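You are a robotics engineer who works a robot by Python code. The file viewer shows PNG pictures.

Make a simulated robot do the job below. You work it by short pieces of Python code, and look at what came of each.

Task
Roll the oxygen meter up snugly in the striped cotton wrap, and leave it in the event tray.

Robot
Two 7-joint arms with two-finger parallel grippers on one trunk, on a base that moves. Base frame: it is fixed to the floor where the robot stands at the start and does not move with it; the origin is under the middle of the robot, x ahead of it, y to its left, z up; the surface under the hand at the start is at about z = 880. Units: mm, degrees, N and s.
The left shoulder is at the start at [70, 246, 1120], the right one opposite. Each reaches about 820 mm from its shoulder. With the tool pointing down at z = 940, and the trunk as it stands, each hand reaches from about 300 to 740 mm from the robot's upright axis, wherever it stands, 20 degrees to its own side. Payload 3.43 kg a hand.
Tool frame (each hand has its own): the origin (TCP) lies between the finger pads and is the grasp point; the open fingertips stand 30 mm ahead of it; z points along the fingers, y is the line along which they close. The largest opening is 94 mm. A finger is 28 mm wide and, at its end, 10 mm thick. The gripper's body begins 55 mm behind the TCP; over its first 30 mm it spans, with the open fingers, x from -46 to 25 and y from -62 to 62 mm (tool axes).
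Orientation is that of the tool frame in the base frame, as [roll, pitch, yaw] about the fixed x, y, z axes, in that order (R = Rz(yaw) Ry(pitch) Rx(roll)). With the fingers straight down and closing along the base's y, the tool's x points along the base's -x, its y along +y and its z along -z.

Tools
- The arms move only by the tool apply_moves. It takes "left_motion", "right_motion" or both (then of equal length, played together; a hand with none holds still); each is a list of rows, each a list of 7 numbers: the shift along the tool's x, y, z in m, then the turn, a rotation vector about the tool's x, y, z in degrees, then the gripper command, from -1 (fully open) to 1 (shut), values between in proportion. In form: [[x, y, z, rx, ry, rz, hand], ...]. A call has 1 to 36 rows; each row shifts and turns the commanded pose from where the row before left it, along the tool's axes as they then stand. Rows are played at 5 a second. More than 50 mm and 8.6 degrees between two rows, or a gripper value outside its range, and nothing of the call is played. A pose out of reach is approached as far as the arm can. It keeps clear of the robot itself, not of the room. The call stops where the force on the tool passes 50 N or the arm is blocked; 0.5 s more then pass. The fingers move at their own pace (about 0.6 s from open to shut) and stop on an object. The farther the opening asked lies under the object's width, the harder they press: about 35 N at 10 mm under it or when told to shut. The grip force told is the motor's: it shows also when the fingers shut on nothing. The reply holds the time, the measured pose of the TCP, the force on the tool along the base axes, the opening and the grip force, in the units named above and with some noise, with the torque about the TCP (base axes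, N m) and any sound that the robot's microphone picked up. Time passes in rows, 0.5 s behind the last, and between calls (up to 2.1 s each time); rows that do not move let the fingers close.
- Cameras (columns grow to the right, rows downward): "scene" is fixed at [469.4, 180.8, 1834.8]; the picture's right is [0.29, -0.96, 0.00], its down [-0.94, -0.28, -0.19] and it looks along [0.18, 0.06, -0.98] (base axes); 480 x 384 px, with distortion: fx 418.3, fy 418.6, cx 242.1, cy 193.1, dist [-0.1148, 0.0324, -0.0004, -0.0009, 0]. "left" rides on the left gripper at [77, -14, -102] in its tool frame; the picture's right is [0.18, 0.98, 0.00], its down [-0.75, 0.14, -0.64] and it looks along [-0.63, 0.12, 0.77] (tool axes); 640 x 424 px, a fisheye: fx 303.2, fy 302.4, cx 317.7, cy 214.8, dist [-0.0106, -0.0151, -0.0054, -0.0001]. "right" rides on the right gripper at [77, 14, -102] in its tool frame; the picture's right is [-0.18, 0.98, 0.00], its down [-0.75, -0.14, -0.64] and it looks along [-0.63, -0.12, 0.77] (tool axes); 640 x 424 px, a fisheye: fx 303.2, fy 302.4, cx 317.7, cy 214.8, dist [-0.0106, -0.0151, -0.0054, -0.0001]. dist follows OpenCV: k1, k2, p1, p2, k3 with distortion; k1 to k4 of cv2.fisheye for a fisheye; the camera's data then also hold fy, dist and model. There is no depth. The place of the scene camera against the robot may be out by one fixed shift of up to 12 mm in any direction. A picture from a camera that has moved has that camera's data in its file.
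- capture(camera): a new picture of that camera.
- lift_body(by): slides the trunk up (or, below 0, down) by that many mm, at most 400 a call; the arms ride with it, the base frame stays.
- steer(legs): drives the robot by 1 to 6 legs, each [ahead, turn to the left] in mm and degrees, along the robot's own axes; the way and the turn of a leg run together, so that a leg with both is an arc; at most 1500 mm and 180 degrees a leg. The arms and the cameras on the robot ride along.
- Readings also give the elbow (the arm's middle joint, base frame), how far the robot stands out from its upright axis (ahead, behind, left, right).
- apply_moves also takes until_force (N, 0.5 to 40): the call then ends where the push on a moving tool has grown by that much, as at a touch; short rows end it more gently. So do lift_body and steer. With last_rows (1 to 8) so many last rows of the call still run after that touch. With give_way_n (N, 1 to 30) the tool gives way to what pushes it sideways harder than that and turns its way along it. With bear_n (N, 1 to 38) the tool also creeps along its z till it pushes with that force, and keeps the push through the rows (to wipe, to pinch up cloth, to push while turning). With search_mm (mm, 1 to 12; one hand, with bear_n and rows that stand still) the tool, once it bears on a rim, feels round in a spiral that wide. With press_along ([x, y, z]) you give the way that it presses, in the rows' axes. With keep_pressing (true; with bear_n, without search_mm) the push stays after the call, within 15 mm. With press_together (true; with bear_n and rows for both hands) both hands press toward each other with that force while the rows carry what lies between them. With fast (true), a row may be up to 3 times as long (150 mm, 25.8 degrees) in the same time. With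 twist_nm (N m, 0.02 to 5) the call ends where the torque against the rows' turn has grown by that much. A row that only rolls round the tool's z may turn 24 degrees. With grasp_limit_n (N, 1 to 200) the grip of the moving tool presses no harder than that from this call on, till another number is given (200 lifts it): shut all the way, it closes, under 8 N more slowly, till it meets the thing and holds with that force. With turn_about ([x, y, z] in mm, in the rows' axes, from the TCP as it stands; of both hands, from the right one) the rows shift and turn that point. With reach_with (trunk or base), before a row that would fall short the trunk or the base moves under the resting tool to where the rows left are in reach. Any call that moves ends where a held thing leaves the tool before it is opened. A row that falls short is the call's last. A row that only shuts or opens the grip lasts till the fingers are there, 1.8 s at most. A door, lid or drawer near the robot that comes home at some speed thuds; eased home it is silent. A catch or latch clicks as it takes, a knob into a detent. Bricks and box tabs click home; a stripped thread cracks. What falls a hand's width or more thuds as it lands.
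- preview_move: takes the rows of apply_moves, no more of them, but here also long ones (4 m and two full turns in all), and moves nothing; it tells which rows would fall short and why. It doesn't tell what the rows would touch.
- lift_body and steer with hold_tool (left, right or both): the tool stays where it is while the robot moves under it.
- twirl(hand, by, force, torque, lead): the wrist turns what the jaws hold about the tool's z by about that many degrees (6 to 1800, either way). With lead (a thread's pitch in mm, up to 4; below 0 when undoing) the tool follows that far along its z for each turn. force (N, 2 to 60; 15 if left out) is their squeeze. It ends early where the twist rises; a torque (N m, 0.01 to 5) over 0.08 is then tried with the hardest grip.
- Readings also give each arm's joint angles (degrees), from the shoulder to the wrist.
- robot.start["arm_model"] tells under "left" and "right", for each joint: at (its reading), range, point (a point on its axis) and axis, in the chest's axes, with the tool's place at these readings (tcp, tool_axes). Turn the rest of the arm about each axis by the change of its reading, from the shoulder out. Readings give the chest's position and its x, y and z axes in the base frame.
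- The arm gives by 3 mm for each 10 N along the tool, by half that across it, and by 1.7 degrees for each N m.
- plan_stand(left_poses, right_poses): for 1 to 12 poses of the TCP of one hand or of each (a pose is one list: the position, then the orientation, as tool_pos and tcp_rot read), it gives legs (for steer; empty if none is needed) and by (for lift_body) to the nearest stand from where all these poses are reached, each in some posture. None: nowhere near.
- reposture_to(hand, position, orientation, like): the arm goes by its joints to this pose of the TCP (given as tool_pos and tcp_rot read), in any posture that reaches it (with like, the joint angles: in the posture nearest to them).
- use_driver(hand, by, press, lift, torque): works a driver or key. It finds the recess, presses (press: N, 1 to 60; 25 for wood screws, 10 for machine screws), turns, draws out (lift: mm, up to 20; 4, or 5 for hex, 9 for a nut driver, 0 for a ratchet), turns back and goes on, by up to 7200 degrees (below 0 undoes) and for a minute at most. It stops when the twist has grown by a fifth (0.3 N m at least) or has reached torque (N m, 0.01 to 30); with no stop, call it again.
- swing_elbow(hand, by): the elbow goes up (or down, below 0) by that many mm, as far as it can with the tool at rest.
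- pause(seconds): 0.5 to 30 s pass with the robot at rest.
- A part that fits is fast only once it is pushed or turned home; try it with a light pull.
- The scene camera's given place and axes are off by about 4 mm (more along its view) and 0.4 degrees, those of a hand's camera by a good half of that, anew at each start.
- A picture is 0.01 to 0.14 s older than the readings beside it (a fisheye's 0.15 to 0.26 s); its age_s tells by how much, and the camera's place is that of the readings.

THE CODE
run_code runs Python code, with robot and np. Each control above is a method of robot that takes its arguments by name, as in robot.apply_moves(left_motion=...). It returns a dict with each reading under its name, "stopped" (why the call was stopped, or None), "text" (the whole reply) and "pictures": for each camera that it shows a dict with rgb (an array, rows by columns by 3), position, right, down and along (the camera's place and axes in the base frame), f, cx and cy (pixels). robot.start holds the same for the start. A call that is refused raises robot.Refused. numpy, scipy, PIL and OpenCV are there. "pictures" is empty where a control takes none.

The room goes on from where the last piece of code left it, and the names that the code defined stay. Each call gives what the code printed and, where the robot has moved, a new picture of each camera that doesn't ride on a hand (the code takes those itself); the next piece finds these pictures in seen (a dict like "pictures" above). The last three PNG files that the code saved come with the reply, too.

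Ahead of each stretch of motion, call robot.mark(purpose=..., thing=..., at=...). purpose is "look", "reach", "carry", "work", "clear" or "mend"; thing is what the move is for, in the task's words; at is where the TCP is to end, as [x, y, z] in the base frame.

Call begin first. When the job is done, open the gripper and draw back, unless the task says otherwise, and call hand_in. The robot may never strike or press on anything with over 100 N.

Request:
begin()

```text
The code runs in /workdir/runs/start0.
time: 0.0
left_tool_pos: [426.6, 401.8, 1175.4]
left_tcp_rot: [-180.0, -0.1, 180.0]
left_force: [-0.5, -0.9, 0.1]
left_ft_torque: [0.0, -0.02, 0.0]
left_finger_gap: 94.3
left_gripper_force: 0.1
left_joint angles: [166.6, -12.5, -37.4, 96.7, 47.4, -96.3, -9.4]
left_elbow: [160.9, 201.3, 1396.1]
right_tool_pos: [358.9, 7.1, 1156.5]
right_tcp_rot: [180.0, -0.1, 180.0]
right_force: [0.9, -0.3, 0.3]
right_ft_torque: [0.05, 0.01, 0.01]
right_finger_gap: 94.0
right_gripper_force: 0.0
right_joint angles: [129.6, 19.8, 88.7, 100.2, 89.8, 116.9, -137.4]
right_elbow: [287.0, -319.1, 1300.2]
trunk travel left (down, up): [-700.0, 140.0]
robot x, y, heading: [0.8, -1.1, -0.0]
stands out: [475.0, 272.0, 465.0, 372.0]
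chest position: [-0.1, 0.1, 1120.1]
chest axes: [[1.0, 0.0, -0.0001], [0.0, 1.0, -0.0001], [0.0001, 0.0001, 1.0]]
at 0 s; pictures: scene
```

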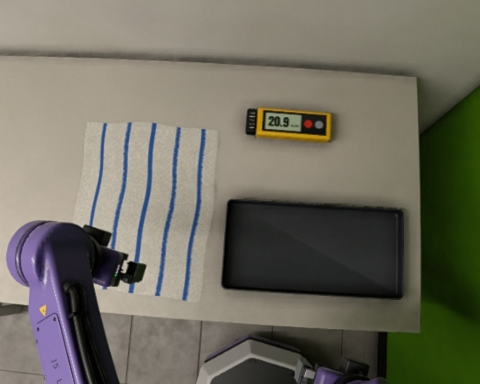

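```python
import numpy as np, cv2
from PIL import Image
print(robot.start.keys())
for k,v in robot.start.items():
    if k not in('pictures','text'): print(k,v)
p=robot.start['pictures']['scene']
print({k:v for k,v in p.items() if k!='rgb'})
Image.fromarray(p['rgb']).resize((1440,1152),Image.LANCZOS).save('scene0.png')
for c in('left','right'):
    r=robot.capture(camera=c)
    q=r['pictures'][c]
    print({k:v for k,v in q.items() if k!='rgb'})
    Image.fromarray(q['rgb']).resize((1280,848),Image.LANCZOS).save(c+'0.png')
print([m for m in dir(robot) if not m.startswith('_')])
```

```text
dict_keys(['stopped', 'text', 'time', 'left_tool_pos', 'left_tcp_rot', 'left_force', 'left_ft_torque', 'left_finger_gap', 'left_gripper_force', 'left_joint angles', 'left_elbow', 'right_tool_pos', 'right_tcp_rot', 'right_force', 'right_ft_torque', 'right_finger_gap', 'right_gripper_force', 'right_joint angles', 'right_elbow', 'trunk travel left (down, up)', 'robot x, y, heading', 'stands out', 'chest position', 'chest axes', 'pictures', 'arm_model'])
stopped None
time 0.0
left_tool_pos [426.6, 401.8, 1175.4]
left_tcp_rot [-180.0, -0.1, 180.0]
left_force [-0.5, -0.9, 0.1]
left_ft_torque [0.0, -0.02, 0.0]
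left_finger_gap 94.3
left_gripper_force 0.1
left_joint angles [166.6, -12.5, -37.4, 96.7, 47.4, -96.3, -9.4]
left_elbow [160.9, 201.3, 1396.1]
right_tool_pos [358.9, 7.1, 1156.5]
right_tcp_rot [180.0, -0.1, 180.0]
right_force [0.9, -0.3, 0.3]
right_ft_torque [0.05, 0.01, 0.01]
right_finger_gap 94.0
right_gripper_force 0.0
right_joint angles [129.6, 19.8, 88.7, 100.2, 89.8, 116.9, -137.4]
right_elbow [287.0, -319.1, 1300.2]
trunk travel left (down, up) [-700.0, 140.0]
robot x, y, heading [0.8, -1.1, -0.0]
stands out [475.0, 272.0, 465.0, 372.0]
chest position [-0.1, 0.1, 1120.1]
chest axes [[1.0, 0.0, -0.0001], [0.0, 1.0, -0.0001], [0.0001, 0.0001, 1.0]]
arm_model {'left': {'at': [166.6, -12.46, -37.4, 96.67, 47.38, -96.34, -9.36], 'range': [[-66.0, 170.0], [-23.0, 147.0], [-147.0, 147.0], [2.0, 144.0], [-164.0, 164.0], [-164.0, 164.0], [-172.0, 172.0]], 'point': [[69.9, 177.0, 0.1], [69.9, 246.2, 0.1], [89.5, 227.4, 82.6], [159.2, 201.3, 273.5], [251.2, 262.7, 283.4], [426.6, 402.4, 245.6], [426.7, 402.4, 190.6]], 'axis': [[0.0, -1.0, -0.0001], [-0.9728, 0.0, 0.2316], [-0.2261, 0.2158, -0.9499], [-0.5512, 0.7757, 0.3075], [-0.7715, -0.6141, 0.1664], [0.1399, -0.8547, 0.4999], [-0.001, -0.0004, 1.0]], 'slides': [False, False, False, False, False, False, False], 'tcp': [426.8, 402.5, 55.6], 'tool_axes': [[-1.0, 0.0006, -0.001], [0.0006, 1.0, 0.0004], [0.001, 0.0004, -1.0]]}, 'right': {'at': [129.61, 19.84, 88.73, 100.21, 89.8, 116.89, -137.39], 'range': [[-66.0, 170.0], [-23.0, 147.0], [-147.0, 147.0], [2.0, 144.0], [-164.0, 164.0], [-164.0, 164.0], [-172.0, 172.0]], 'point': [[69.9, -177.2, 0.1], [69.9, -246.4, 0.1], [132.8, -275.9, 52.2], [287.8, -316.8, 179.6], [325.7, -216.2, 207.8], [358.2, 8.0, 228.2], [358.1, 8.0, 173.2]], 'axis': [[0.0, -1.0, -0.0001], [0.6377, 0.0001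, -0.7703], [0.7246, -0.3395, 0.5998], [-0.6317, 0.0208, 0.7749], [0.1427, 0.9857, 0.0898], [-0.5865, 0.6378, -0.4991], [-0.0007, 0.001, -1.0]], 'slides': [False, False, False, False, False, False, False], 'tcp': [358.0, 8.1, 38.2], 'tool_axes': [[-1.0, 0.0001, 0.0007], [0.0001, 1.0, 0.0009], [-0.0007, 0.001, -1.0]]}}
{'position': array([ 469.4,  180.8, 1834.8]), 'right': array([ 0.2892, -0.9573,  0.    ]), 'down': array([-0.9396, -0.2839, -0.1914]), 'along': array([ 0.1832,  0.0554, -0.9815]), 'f': 418.3, 'cx': 242.1, 'cy': 193.1, 'fy': 418.6, 'dist': array([-0.1148,  0.0324, -0.0004, -0.0009,  0.    ]), 'model': 'radial', 'age_s': 0.05}
{'position': array([ 350.9,  388.5, 1277.7]), 'right': array([-1.835e-01,  9.830e-01, -5.000e-04]), 'down': array([0.7537, 0.141 , 0.6419]), 'along': array([ 0.631 ,  0.1174, -0.7668]), 'f': 303.2, 'cx': 317.7, 'cy': 214.8, 'fy': 302.4, 'dist': array([-0.0106, -0.0151, -0.0054, -0.0001]), 'model': 'fisheye', 'age_s': 0.178}
{'position': array([ 280.9,   22.6, 1259.6]), 'right': array([1.851e-01, 9.827e-01, 4.000e-04]), 'down': array([ 0.7537, -0.1422,  0.6417]), 'along': array([ 0.6306, -0.1184, -0.767 ]), 'f': 303.2, 'cx': 317.7, 'cy': 214.8, 'fy': 302.4, 'dist': array([-0.0106, -0.0151, -0.0054, -0.0001]), 'model': 'fisheye', 'age_s': 0.227}
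['Refused', 'start']
at 0 s; pictures: scene0.png, left0.png, right0.png
```

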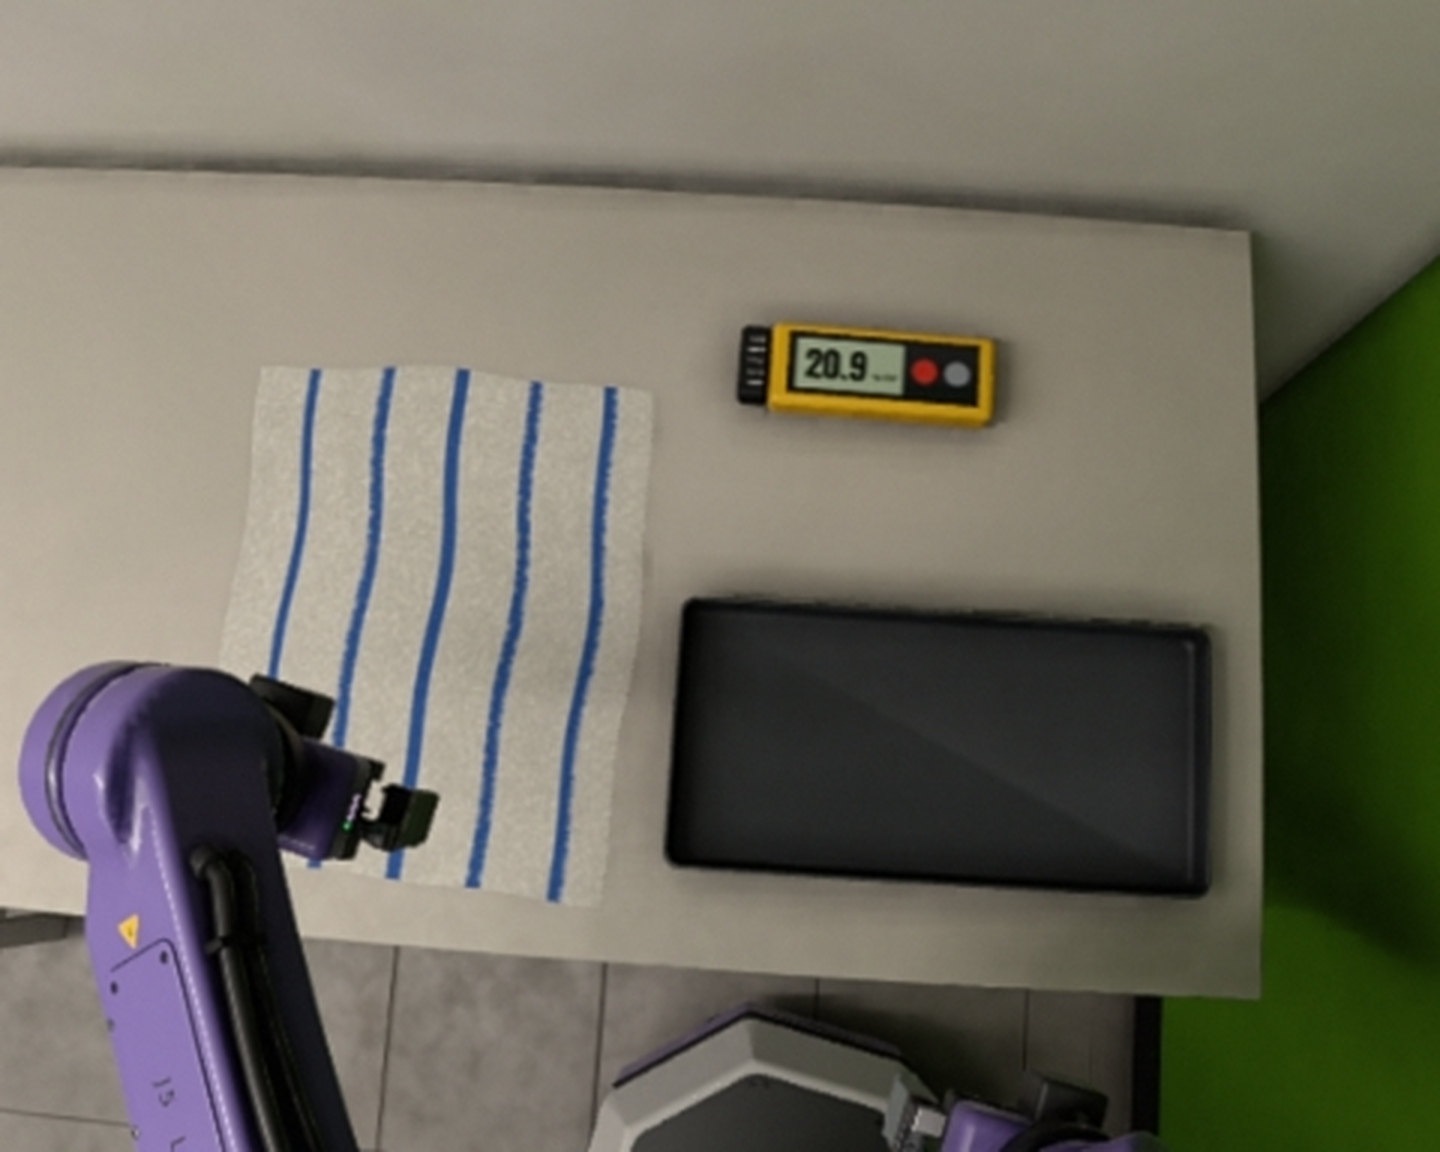

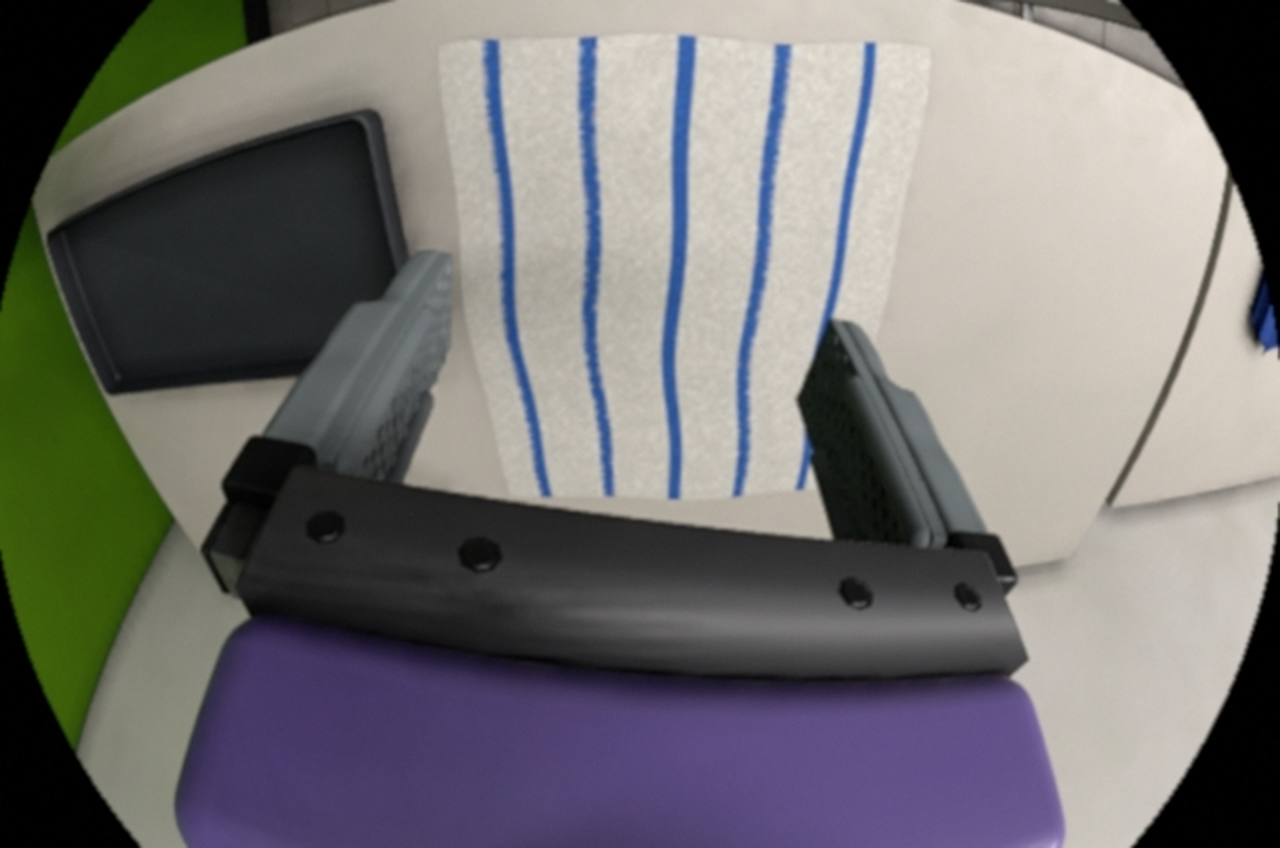

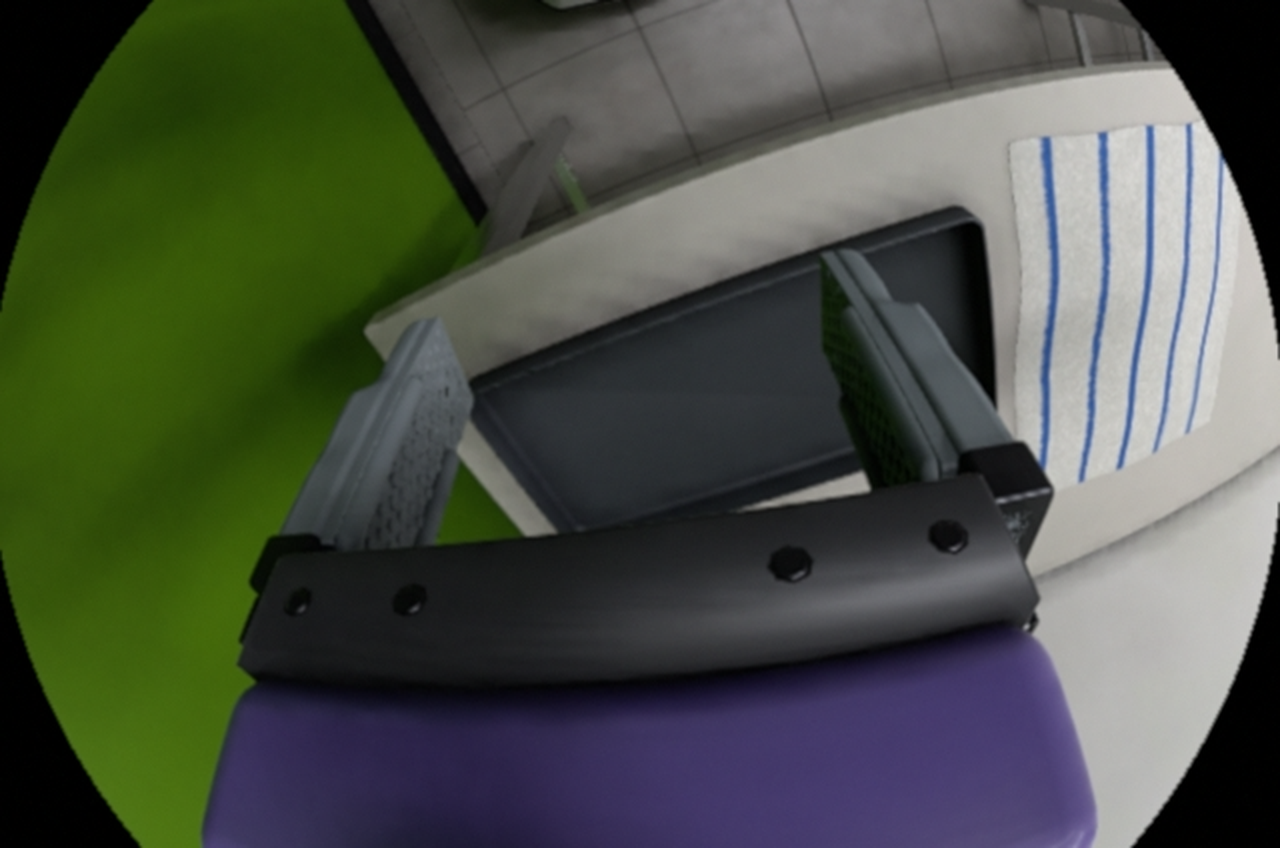

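```python
from scipy.spatial.transform import Rotation as Rot
def ray(p,uv):
    uv=np.array(uv,float).reshape(-1,1,2)
    K=np.array([[p['f'],0,p['cx']],[0,p['fy'],p['cy']],[0,0,1]])
    if p['model']=='fisheye':
        # manual (supports >90deg)
        x=(uv[:,0,0]-p['cx'])/p['f'];y=(uv[:,0,1]-p['cy'])/p['fy']
        td=np.hypot(x,y);k=p['dist'];t=td.copy()
        for _ in range(30):
            t=td/(1+k[0]*t**2+k[1]*t**4+k[2]*t**6+k[3]*t**8)
        s=np.sin(t)/np.maximum(td,1e-9)
        d=np.stack([x*s,y*s,np.cos(t)],1)
    else:
        n=cv2.undistortPoints(uv,K,np.array(p['dist'])).reshape(-1,2)
        d=np.c_[n,np.ones(len(n))]
    d=d@np.array([p['right'],p['down'],p['along']])
    return d/np.linalg.norm(d,axis=1,keepdims=True)
def onz(p,uv,z):
    d=ray(p,uv);o=np.array(p['position'])
    return o+d*((z-o[2])/d[:,2:3])
def proj(p,P):
    P=np.array(P,float).reshape(-1,3)
    c=(P-p['position'])@np.array([p['right'],p['down'],p['along']]).T
    k=p['dist']
    if p['model']=='fisheye':
        r=np.hypot(c[:,0],c[:,1]);t=np.arctan2(r,c[:,2])
        td=t*(1+k[0]*t**2+k[1]*t**4+k[2]*t**6+k[3]*t**8)
        x=c[:,0]/np.maximum(r,1e-9)*td;y=c[:,1]/np.maximum(r,1e-9)*td
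    else:
        a=c[:,0]/c[:,2];b=c[:,1]/c[:,2];r2=a*a+b*b
        f=1+k[0]*r2+k[1]*r2**2+k[4]*r2**3
        x=a*f+2*k[2]*a*b+k[3]*(r2+2*a*a);y=b*f+k[2]*(r2+2*b*b)+2*k[3]*a*b
    return np.c_[x*p['f']+p['cx'],y*p['fy']+p['cy']]
def tri(obs):
    A=np.zeros((3,3));b=np.zeros(3);L=[]
    for p,uv in obs:
        d=ray(p,[uv])[0];M=np.eye(3)-np.outer(d,d);A+=M;b+=M@p['position'];L.append((M,p['position']))
    X=np.linalg.solve(A,b)
    return X,[round(float(np.linalg.norm(M@(X-o))),1) for M,o in L]
def up(uv,s): return (np.array(uv,float)+.5)/s-.5
def ortho(p,z,x0,x1,y0,y1,s=2,name=None,grid=50):
    # top view: x up, y left
    xs=x1-np.arange(int((x1-x0)*s))/s; ys=y1-np.arange(int((y1-y0)*s))/s
    X,Y=np.meshgrid(xs,ys,indexing='ij')
    uv=proj(p,np.c_[X.ravel(),Y.ravel(),np.full(X.size,z)]).reshape(*X.shape,2).astype(np.float32)
    im=cv2.remap(p['rgb'],uv[...,0],uv[...,1],cv2.INTER_CUBIC)
    if grid:
        o=im.copy()
        for x in range(int(np.ceil(x0/grid))*grid,int(x1),grid):
            v=int((x1-x)*s);cv2.line(o,(0,v),(im.shape[1],v),(255,0,0),1);cv2.putText(im,str(x),(2,v-2),0,.45,(255,0,0),1);cv2.putText(o,str(x),(2,v-2),0,.45,(255,0,0),1)
        for y in range(int(np.ceil(y0/grid))*grid,int(y1),grid):
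            u=int((y1-y)*s);cv2.line(o,(u,0),(u,im.shape[0]),(255,0,0),1);cv2.putText(im,str(y),(u+2,12),0,.45,(255,0,0),1);cv2.putText(o,str(y),(u+2,12),0,.45,(255,0,0),1)
        im=cv2.addWeighted(im,.7,o,.3,0)
    if name: Image.fromarray(im).save(name)
    return im
S0=robot.start['pictures']['scene']
L0=robot.capture(camera='left')['pictures']['left'];R0=robot.capture(camera='right')['pictures']['right']
np.set_printoptions(precision=1,suppress=True)
pairs={'cloth near right':[(S0,up((601,907),3)),(L0,up((440,46),2)),(R0,up((1009,143),2))],
'stripe1 near':[(S0,up((553,901),3)),(L0,up((491,41),2)),(R0,up((1046,138),2))],
'stripe2 near':[(S0,up((473,887),3)),(L0,up((588,38),2)),(R0,up((1103,133),2))],
'stripe3 near':[(S0,up((394,878),3)),(L0,up((687,36),2)),(R0,up((1150,126),2))],
'stripe1 far':[(S0,up((611,388),3)),(L0,up((546,496),2))],
'stripe2 far':[(S0,up((537,382),3)),(L0,up((609,496),2)),(R0,up((1082,482),2))],
'stripe3 far':[(S0,up((463,370),3)),(L0,up((674,499),2)),(R0,up((1120,469),2))],
'stripe4 far':[(S0,up((390,368),3)),(L0,up((737,496),2)),(R0,up((1156,452),2))],
'stripe5 far':[(S0,up((316,370),3)),(L0,up((801,489),2)),(R0,up((1189,433),2))],
}
for k,v in pairs.items(): print(k,*tri(v), [onz(p,[uv],880)[0,:2] for p,uv in v])
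ortho(S0,880,300,950,-250,650,1.6,'o_s.png');ortho(L0,880,300,950,-250,650,1.6,'o_l.png');ortho(R0,880,300,950,-250,650,1.6,'o_r.png')
```

```text
cloth near right [384.6 262.4 880.9] [9.5, 6.3, 4.6] [array([383.5, 253. ]), array([386.9, 268.2]), array([384. , 268.2])]
stripe1 near [378.8 296.7 883. ] [8.5, 6.2, 3.6] [array([377.1, 288.6]), array([381.6, 301.7]), array([378.8, 303. ])]
stripe2 near [370.3 356.7 884.5] [8.2, 6.4, 2.9] [array([369. , 349.1]), array([372.9, 362.4]), array([370.5, 364.2])]
stripe3 near [358.1 415.2 886.1] [8.0, 6.7, 2.5] [array([357.3, 408.4]), array([360.2, 422.1]), array([358. , 424.5])]
stripe1 far [773.4 375.1 878.3] [5.5, 5.5] [array([770.9, 369.3]), array([774.7, 380.2])]
stripe2 far [755.5 434.1 886.1] [7.6, 4.5, 3.6] [array([758.8, 428.1]), array([763. , 439.3]), array([761.4, 444.1])]
stripe3 far [748.  494.  886.7] [7.1, 4.7, 2.8] [array([751.4, 489. ]), array([755.8, 500.8]), array([755.2, 505.2])]
stripe4 far [731.6 550.5 889.2] [7.0, 4.6, 2.8] [array([736.3, 547.1]), array([741.3, 559.4]), array([741.3, 566.2])]
stripe5 far [712.3 607.9 890.1] [7.2, 4.8, 2.6] [array([717.6, 605.3]), array([721.8, 619. ]), array([722.7, 626.5])]
at 0 s; pictures: o_s.png, o_l.png, o_r.png
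```

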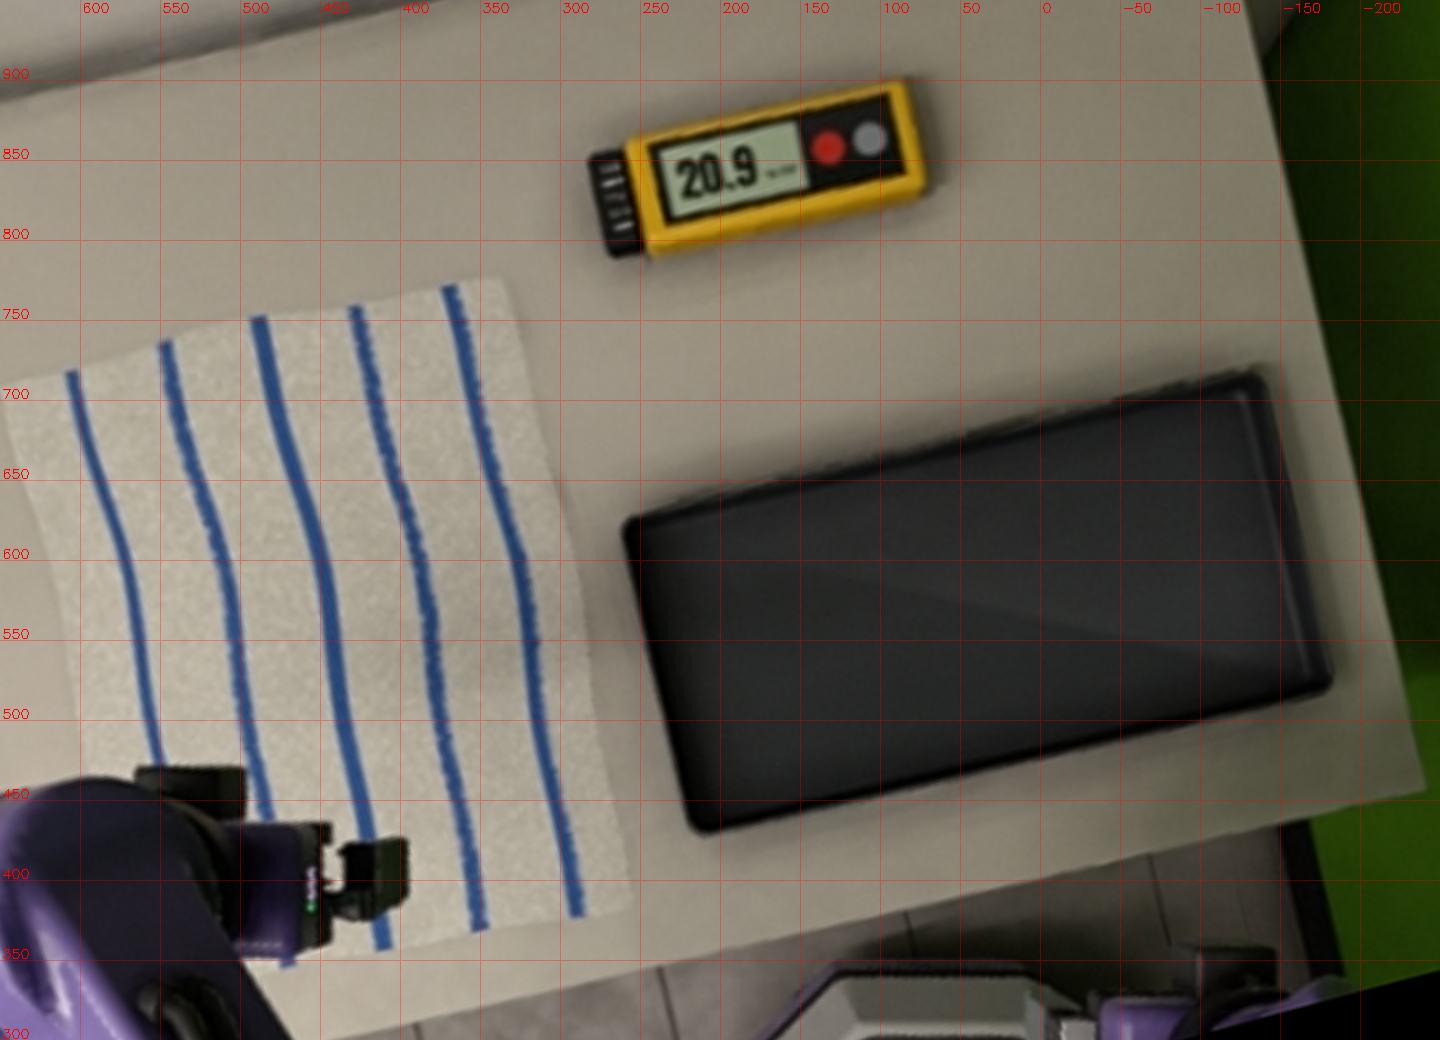

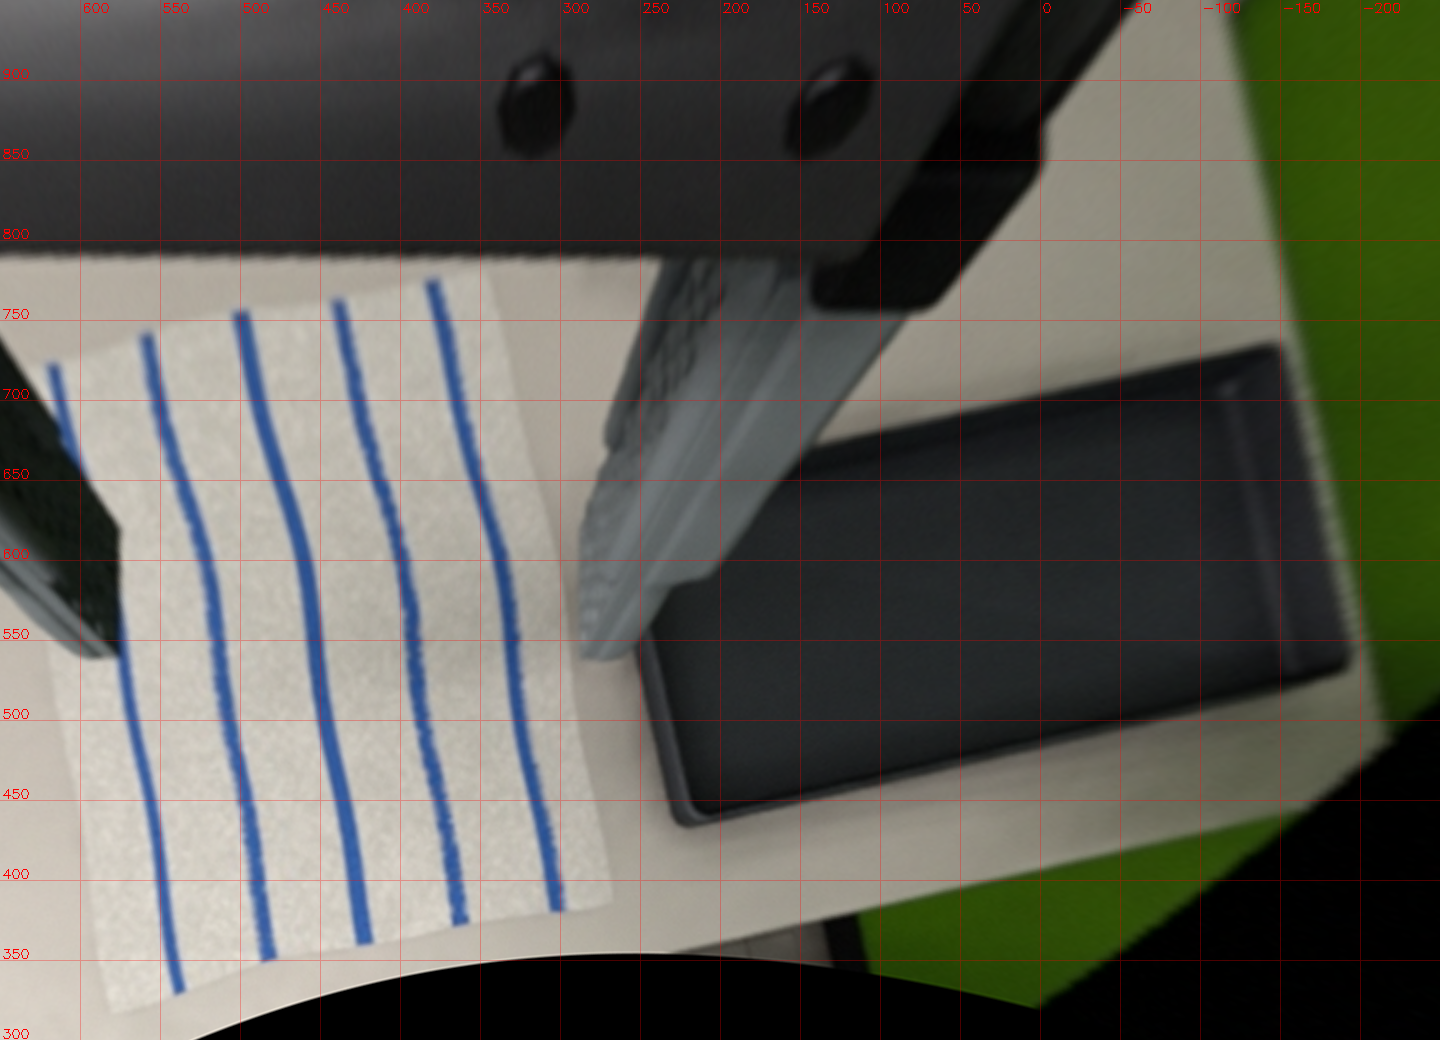

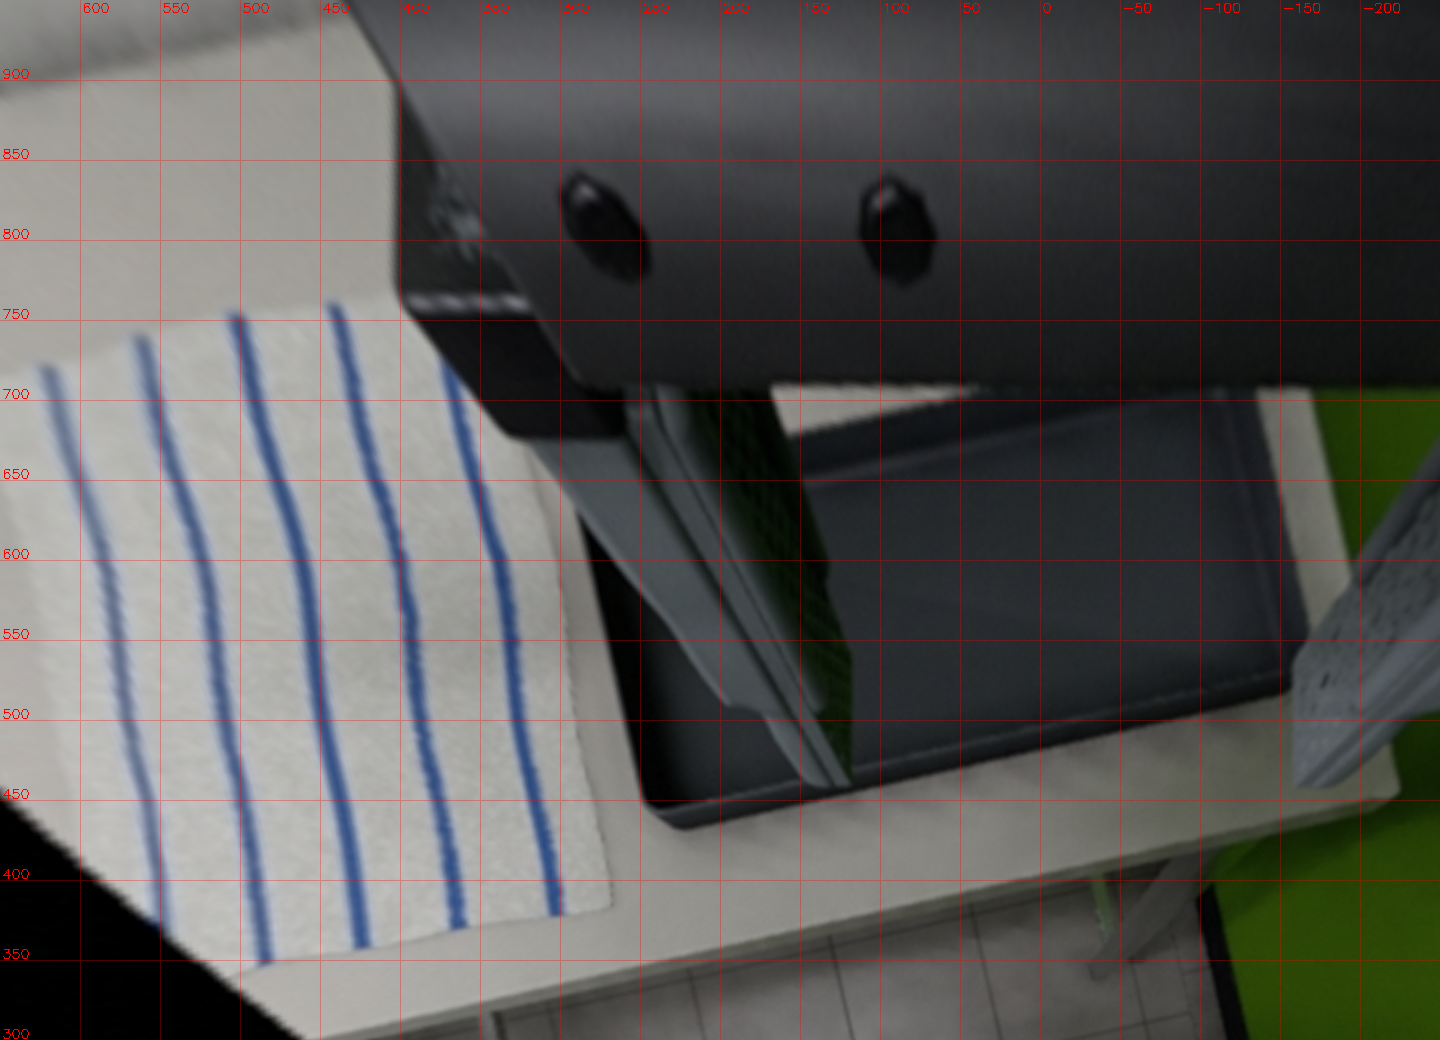

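```python
from scipy.optimize import least_squares
AM=robot.start['arm_model']
def fk(hand,q):
    m=AM[hand];R=np.eye(3);t=np.zeros(3);pts=[]
    for i in range(7):
        a=np.array(m['axis'][i]);a=a/np.linalg.norm(a);p=np.array(m['point'][i])
        pts.append(R@p+t)
        Ri=Rot.from_rotvec(a*np.radians(q[i]-m['at'][i])).as_matrix()
        t=t+R@(p-Ri@p);R=R@Ri
    return R@np.array(m['tcp'])+t,R@np.array(m['tool_axes']).T,np.array(pts)
for h in('left','right'):
    p,R,pts=fk(h,AM[h]['at'])
    print(h,np.linalg.norm(pts[3]-pts[1]),np.linalg.norm(pts[5]-pts[3]),np.linalg.norm(p-pts[5]))
    for e in (2,10,20,30,40,144):
        q=list(AM[h]['at']);q[3]=e;_,_,pp=fk(h,q);print(e,round(np.linalg.norm(pp[5]-pp[1])),end='; ')
    print()
# average a few scene pictures for less grain
ims=[robot.capture(camera='scene')['pictures']['scene']['rgb'].astype(float) for _ in range(6)]
Sa=dict(S0);Sa['rgb']=np.mean(ims,0).astype(np.uint8)
SH=np.array([3.,13.,0]);Sa['position']=S0['position']+SH
TH=np.radians(12.3);U=np.array([np.cos(TH),np.sin(TH),0]);V=np.array([-np.sin(TH),np.cos(TH),0]);Z=np.array([0,0,1.])
B=np.c_[U,V,Z]
def W(u,v,z): return B@np.array([u,v,z],float)
def T(P): return np.array(P)@B
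def tcam(p):
    q=dict(p)
    for k in('position','right','down','along'): q[k]=T(p[k])
    return q
ortho(tcam(Sa),880,780,940,-130,130,5,'m.png',grid=20)
ortho(tcam(Sa),880,380,940,-330,560,1.6,'all.png')
for z in(905,915,925): print(z,T(onz(Sa,up([(790,331),(980,342),(978,404),(787,393)],3),z)))
```

```text
left 291.0980247270668 335.741537495735 190.00013157890183
2 625; 10 627; 20 625; 30 618; 40 607; 144 253; 
right 290.95845064201177 335.87670356843745 190.00013157890183
2 625; 10 627; 20 625; 30 618; 40 607; 144 253; 
905 [[887.2  69.4 905. ]
 [890.7 -81.3 905. ]
 [838.9 -81.4 905. ]
 [835.5  68.3 905. ]]
915 [[883.   69.6 915. ]
 [886.5 -79.5 915. ]
 [835.3 -79.6 915. ]
 [831.9  68.5 915. ]]
925 [[878.9  69.8 925. ]
 [882.3 -77.6 925. ]
 [831.7 -77.7 925. ]
 [828.3  68.7 925. ]]
at 0 s; pictures: m.png, all.png
```

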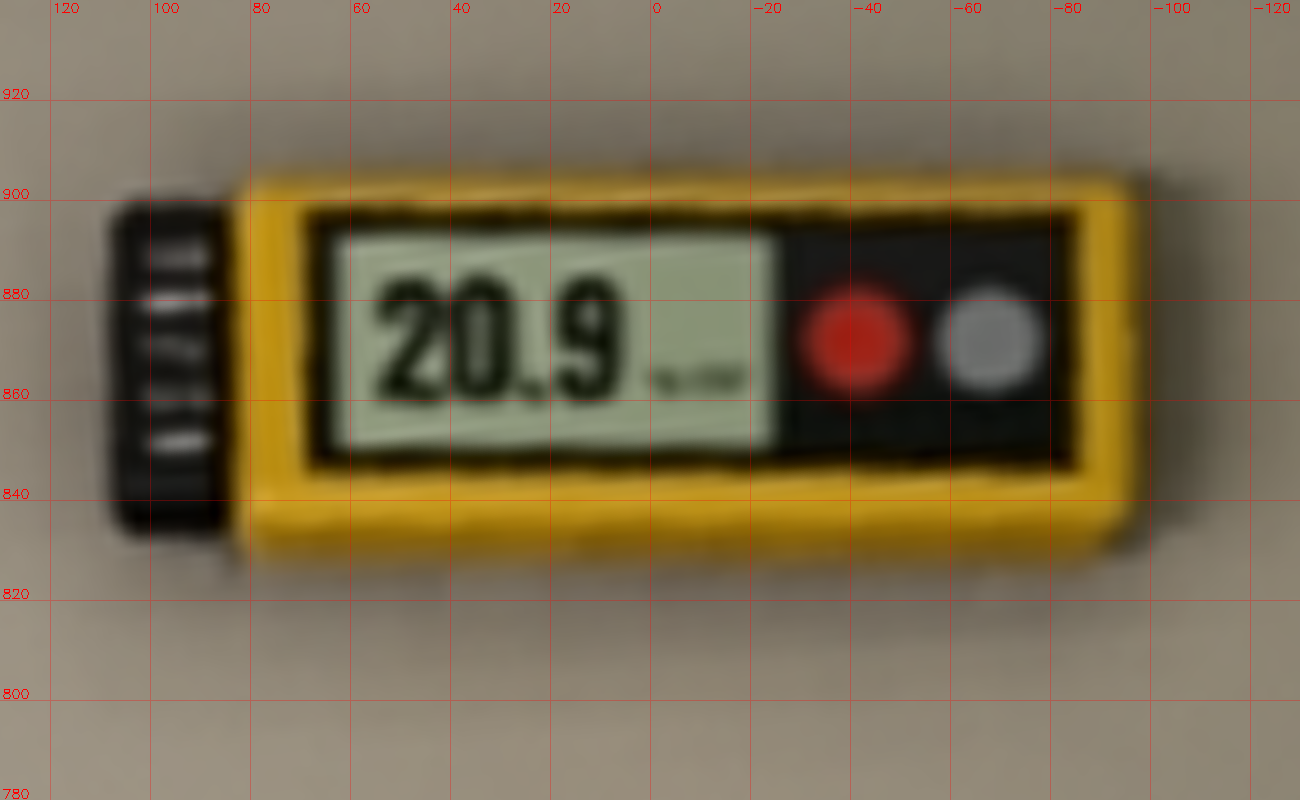

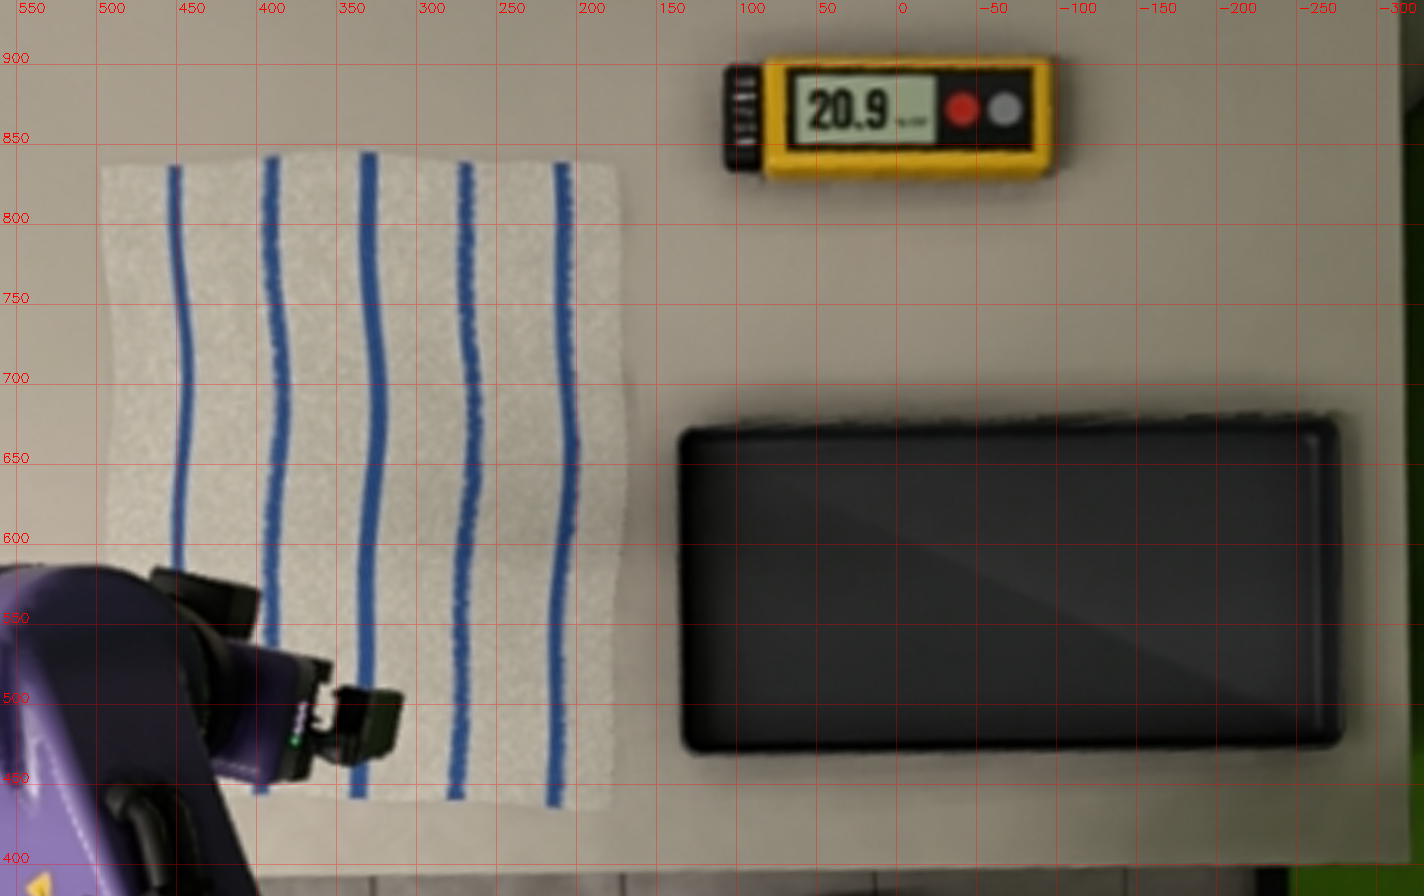

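```python
from scipy.spatial.transform import Slerp
state={k:robot.start[k] for k in robot.start if k not in('pictures','arm_model')}
def upd(r):
    for k in r:
        if k!='pictures': state[k]=r[k]
    return r
def pose(h): return np.array(state[h+'_tool_pos'],float),Rot.from_euler('xyz',state[h+'_tcp_rot'],degrees=True).as_matrix()
def ori(cam=+1,lean=0,yaw=0,Bm=None):
    # fingers down, closing along u; camera on the +v (cam=1) or -v side; lean>0: wrist further out (+u) than the tips
    x=np.array([0,cam,0.]);z=np.array([0,0,-1.]);R=np.c_[x,np.cross(z,x),z]
    R=Rot.from_euler('z',yaw,degrees=True).as_matrix()@Rot.from_euler('y',lean,degrees=True).as_matrix()@R
    return (B if Bm is None else Bm)@R
def torows(p,R,seq):
    rows=[]
    for p2,R2,g in seq:
        rows.append([*(R.T@(p2-p)/1000),*np.degrees(Rot.from_matrix(R.T@R2).as_rotvec()),float(g)]);p,R=p2,R2
    return [[float(a) for a in r] for r in rows]
def G(gap): return float(np.clip(1-2*gap/94.,-1,1))
def virt(stand,lift,u,v,z,cam,lean):
    R=ori(cam,lean,Bm=np.eye(3));tip=np.array([u-stand[0],v-stand[1],z-lift],float)
    return tip-30*R[:,2],R,-1
for lift in (60,110):
  for camR,camL in((1,1),(-1,1)):
    st=(190,320)
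    pr,Rr=pose('right');pl,Rl=pose('left')
    print('== lift',lift,'cams',camR,camL)
    seqR=[virt(st,lift,*a,camR,l) for a,l in[((700,60,1100),0),((859,6,980),0),((859,6,886),0),((700,200,980),0),((592,334,888),0),((592,300,980),0)]]
    seqL=[virt(st,lift,*a,camL,l) for a,l in[((600,650,1100),0)]*6]
    for a,l in[((455,0,950),0),((455,0,880),0),((520,0,970),20),((620,0,920),45),((750,0,980),10),((820,0,880),0),((700,0,1080),-10),((600,0,1000),-25),((530,0,900),-25)]:
        seqR.append(virt(st,lift,a[0],334-90,a[2],camR,l));seqL.append(virt(st,lift,a[0],334+90,a[2],camL,l))
    for a in[(592,334,980),(592,334,886),(592,334,1030),(580,-68,1030),(570,-68,890)]:
        seqR.append(virt(st,lift,*a,camR,0));seqL.append(virt(st,lift,600,650,1100,camL,0))
    try:
        r=robot.preview_move(left_motion=torows(pl,Rl,seqL[:11]),right_motion=torows(pr,Rr,seqR[:11]));print(r['text'])
        r=robot.preview_move(left_motion=torows(pl,Rl,seqL[:1]+seqL[10:]),right_motion=torows(pr,Rr,seqR[:1]+seqR[10:]));print(r['text'])
    except robot.Refused as e: print('ref',e)
```

```text
== lift 60 cams 1 1
left hand would fall short: row 7, 8, 9 (row 7: the arm would meet the robot's body; short by 301.0 mm and 0.0 degrees; another posture of the arm reaches the last pose; with reach_with the robot looks for a place from which the rows are in reach)
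left hand would fall short: row 6, 7 (row 6: joint 1, 4 at its end (1 is at the shoulder); short by 50.0 mm and 0.0 degrees; another posture of the arm reaches the last pose; with reach_with the robot looks for a place from which the rows are in reach)
== lift 60 cams -1 1
left hand would fall short: row 7, 8, 9 (row 7: the arm would meet the robot's body; short by 301.0 mm and 0.0 degrees; another posture of the arm reaches the last pose; with reach_with the robot looks for a place from which the rows are in reach)
right hand would fall short: row 1, 2, 3, 4, 5, 6, 7, 8, 9, 10, 11 (row 1: joint 7 at its end (1 is at the shoulder); short by 225.0 mm and 64.0 degrees; another posture of the arm reaches the last pose; with reach_with the robot looks for a place from which the rows are in reach)
left hand would fall short: row 6, 7 (row 6: joint 1, 4 at its end (1 is at the shoulder); short by 50.0 mm and 0.0 degrees; another posture of the arm reaches the last pose; with reach_with the robot looks for a place from which the rows are in reach)
right hand would fall short: row 1, 2, 3, 4, 5, 6, 7, 8, 9, 10, 11 (row 1: joint 7 at its end (1 is at the shoulder); short by 225.0 mm and 64.0 degrees; another posture of the arm reaches the last pose; with reach_with the robot looks for a place from which the rows are in reach)
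== lift 110 cams 1 1
left hand would fall short: row 7, 8, 9 (row 7: the arm would meet the robot's body; short by 238.0 mm and 0.0 degrees; another posture of the arm reaches the last pose; with reach_with the robot looks for a place from which the rows are in reach)
left hand would fall short: row 5, 7 (row 5: the arm would meet the robot's body; short by 16.0 mm and 2.0 degrees; another posture of the arm reaches the last pose; with reach_with the robot looks for a place from which the rows are in reach)
== lift 110 cams -1 1
left hand would fall short: row 7, 8, 9 (row 7: the arm would meet the robot's body; short by 238.0 mm and 0.0 degrees; another posture of the arm reaches the last pose; with reach_with the robot looks for a place from which the rows are in reach)
right hand would fall short: row 1, 2, 3, 4, 5, 6, 7, 8, 9, 10, 11 (row 1: joint 7 at its end (1 is at the shoulder); short by 232.0 mm and 63.0 degrees; another posture of the arm reaches the last pose; with reach_with the robot looks for a place from which the rows are in reach)
left hand would fall short: row 5, 7 (row 5: the arm would meet the robot's body; short by 16.0 mm and 2.0 degrees; another posture of the arm reaches the last pose; with reach_with the robot looks for a place from which the rows are in reach)
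right hand would fall short: row 1, 2, 3, 4, 5, 6, 7, 8, 9, 10, 11 (row 1: joint 7 at its end (1 is at the shoulder); short by 232.0 mm and 63.0 degrees; another posture of the arm reaches the last pose; with reach_with the robot looks for a place from which the rows are in reach)
at 0 s; pictures: scene
```

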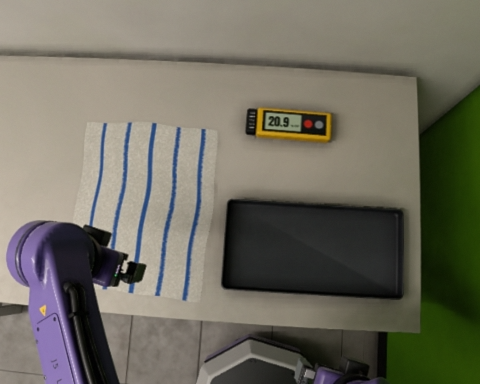

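```python
def pv(seqL,seqR):
    pr,Rr=pose('right');pl,Rl=pose('left')
    try:
        r=robot.preview_move(left_motion=torows(pl,Rl,seqL),right_motion=torows(pr,Rr,seqR));return r['text']
    except robot.Refused as e: return 'ref '+str(e)
for u0 in (60,110,150,190):
  for camL in(1,-1):
   for half in (90,115):
    st=(u0,325);lift=60
    seqR=[virt(st,lift,u0+450,100,1100,1,0)];seqL=[virt(st,lift,u0+450,650,1100,camL,0)]
    for a,l in[((470,0,980),0),((455,0,880),0),((520,0,970),15),((620,0,920),30)]:
        seqR.append(virt(st,lift,a[0],334-half,a[2],1,l));seqL.append(virt(st,lift,a[0],334+half,a[2],camL,l))
    print(u0,camL,half,pv(seqL,seqR)[:260].replace('\n',' | '))
```

```text
60 1 90 every row is in reach
60 1 115 every row is in reach
60 -1 90 every row is in reach
60 -1 115 every row is in reach
110 1 90 left hand would fall short: row 2, 3, 4 (row 2: the arm would meet the robot's body; short by 195.0 mm and 0.0 degrees; another posture of the arm reaches the last pose; with reach_with the robot looks for a place from which the rows are in reach)
110 1 115 left hand would fall short: row 2, 3, 4 (row 2: the arm would meet the robot's body; short by 174.0 mm and 0.0 degrees; another posture of the arm reaches the last pose; with reach_with the robot looks for a place from which the rows are in reach)
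110 -1 90 left hand would fall short: row 2, 3, 4 (row 2: the arm would meet the robot's body; short by 195.0 mm and 0.0 degrees; another posture of the arm reaches the last pose; with reach_with the robot looks for a place from which the rows are in reach)
110 -1 115 left hand would fall short: row 2, 3, 4 (row 2: the arm would meet the robot's body; short by 174.0 mm and 0.0 degrees; another posture of the arm reaches the last pose; with reach_with the robot looks for a place from which the rows are in reach)
150 1 90 left hand would fall short: row 2, 3, 4 (row 2: the arm would meet the robot's body; short by 227.0 mm and 0.0 degrees; another posture of the arm reaches the last pose; with reach_with the robot looks for a place from which the rows are in reach)
150 1 115 left hand would fall short: row 2, 3, 4 (row 2: the arm would meet the robot's body; short by 207.0 mm and 0.0 degrees; another posture of the arm reaches the last pose; with reach_with the robot looks for a place from which the rows are in reach)
150 -1 90 left hand would fall short: row 2, 3, 4 (row 2: the arm would meet the robot's body; short by 227.0 mm and 0.0 degrees; another posture of the arm reaches the last pose; with reach_with the robot looks for a place from which the rows are in reach)
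150 -1 115 left hand would fall short: row 2, 3, 4 (row 2: the arm would meet the robot's body; short by 207.0 mm and 0.0 degrees; another posture of the arm reaches the last pose; with reach_with the robot looks for a place from which the rows are in reach)
190 1 90 left hand would fall short: row 2, 3, 4 (row 2: the arm would meet the robot's body; short by 255.0 mm and 0.0 degrees; another posture of the arm reaches the last pose; with reach_with the robot looks for a place from which the rows are in reach)
190 1 115 left hand would fall short: row 2, 3, 4 (row 2: the arm would meet the robot's body; short by 237.0 mm and 0.0 degrees; another posture of the arm reaches the last pose; with reach_with the robot looks for a place from which the rows are in reach) | right hand w
190 -1 90 left hand would fall short: row 2, 3, 4 (row 2: the arm would meet the robot's body; short by 255.0 mm and 0.0 degrees; another posture of the arm reaches the last pose; with reach_with the robot looks for a place from which the rows are in reach)
190 -1 115 left hand would fall short: row 2, 3, 4 (row 2: the arm would meet the robot's body; short by 237.0 mm and 0.0 degrees; another posture of the arm reaches the last pose; with reach_with the robot looks for a place from which the rows are in reach) | right hand w
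at 0 s; pictures: scene
```

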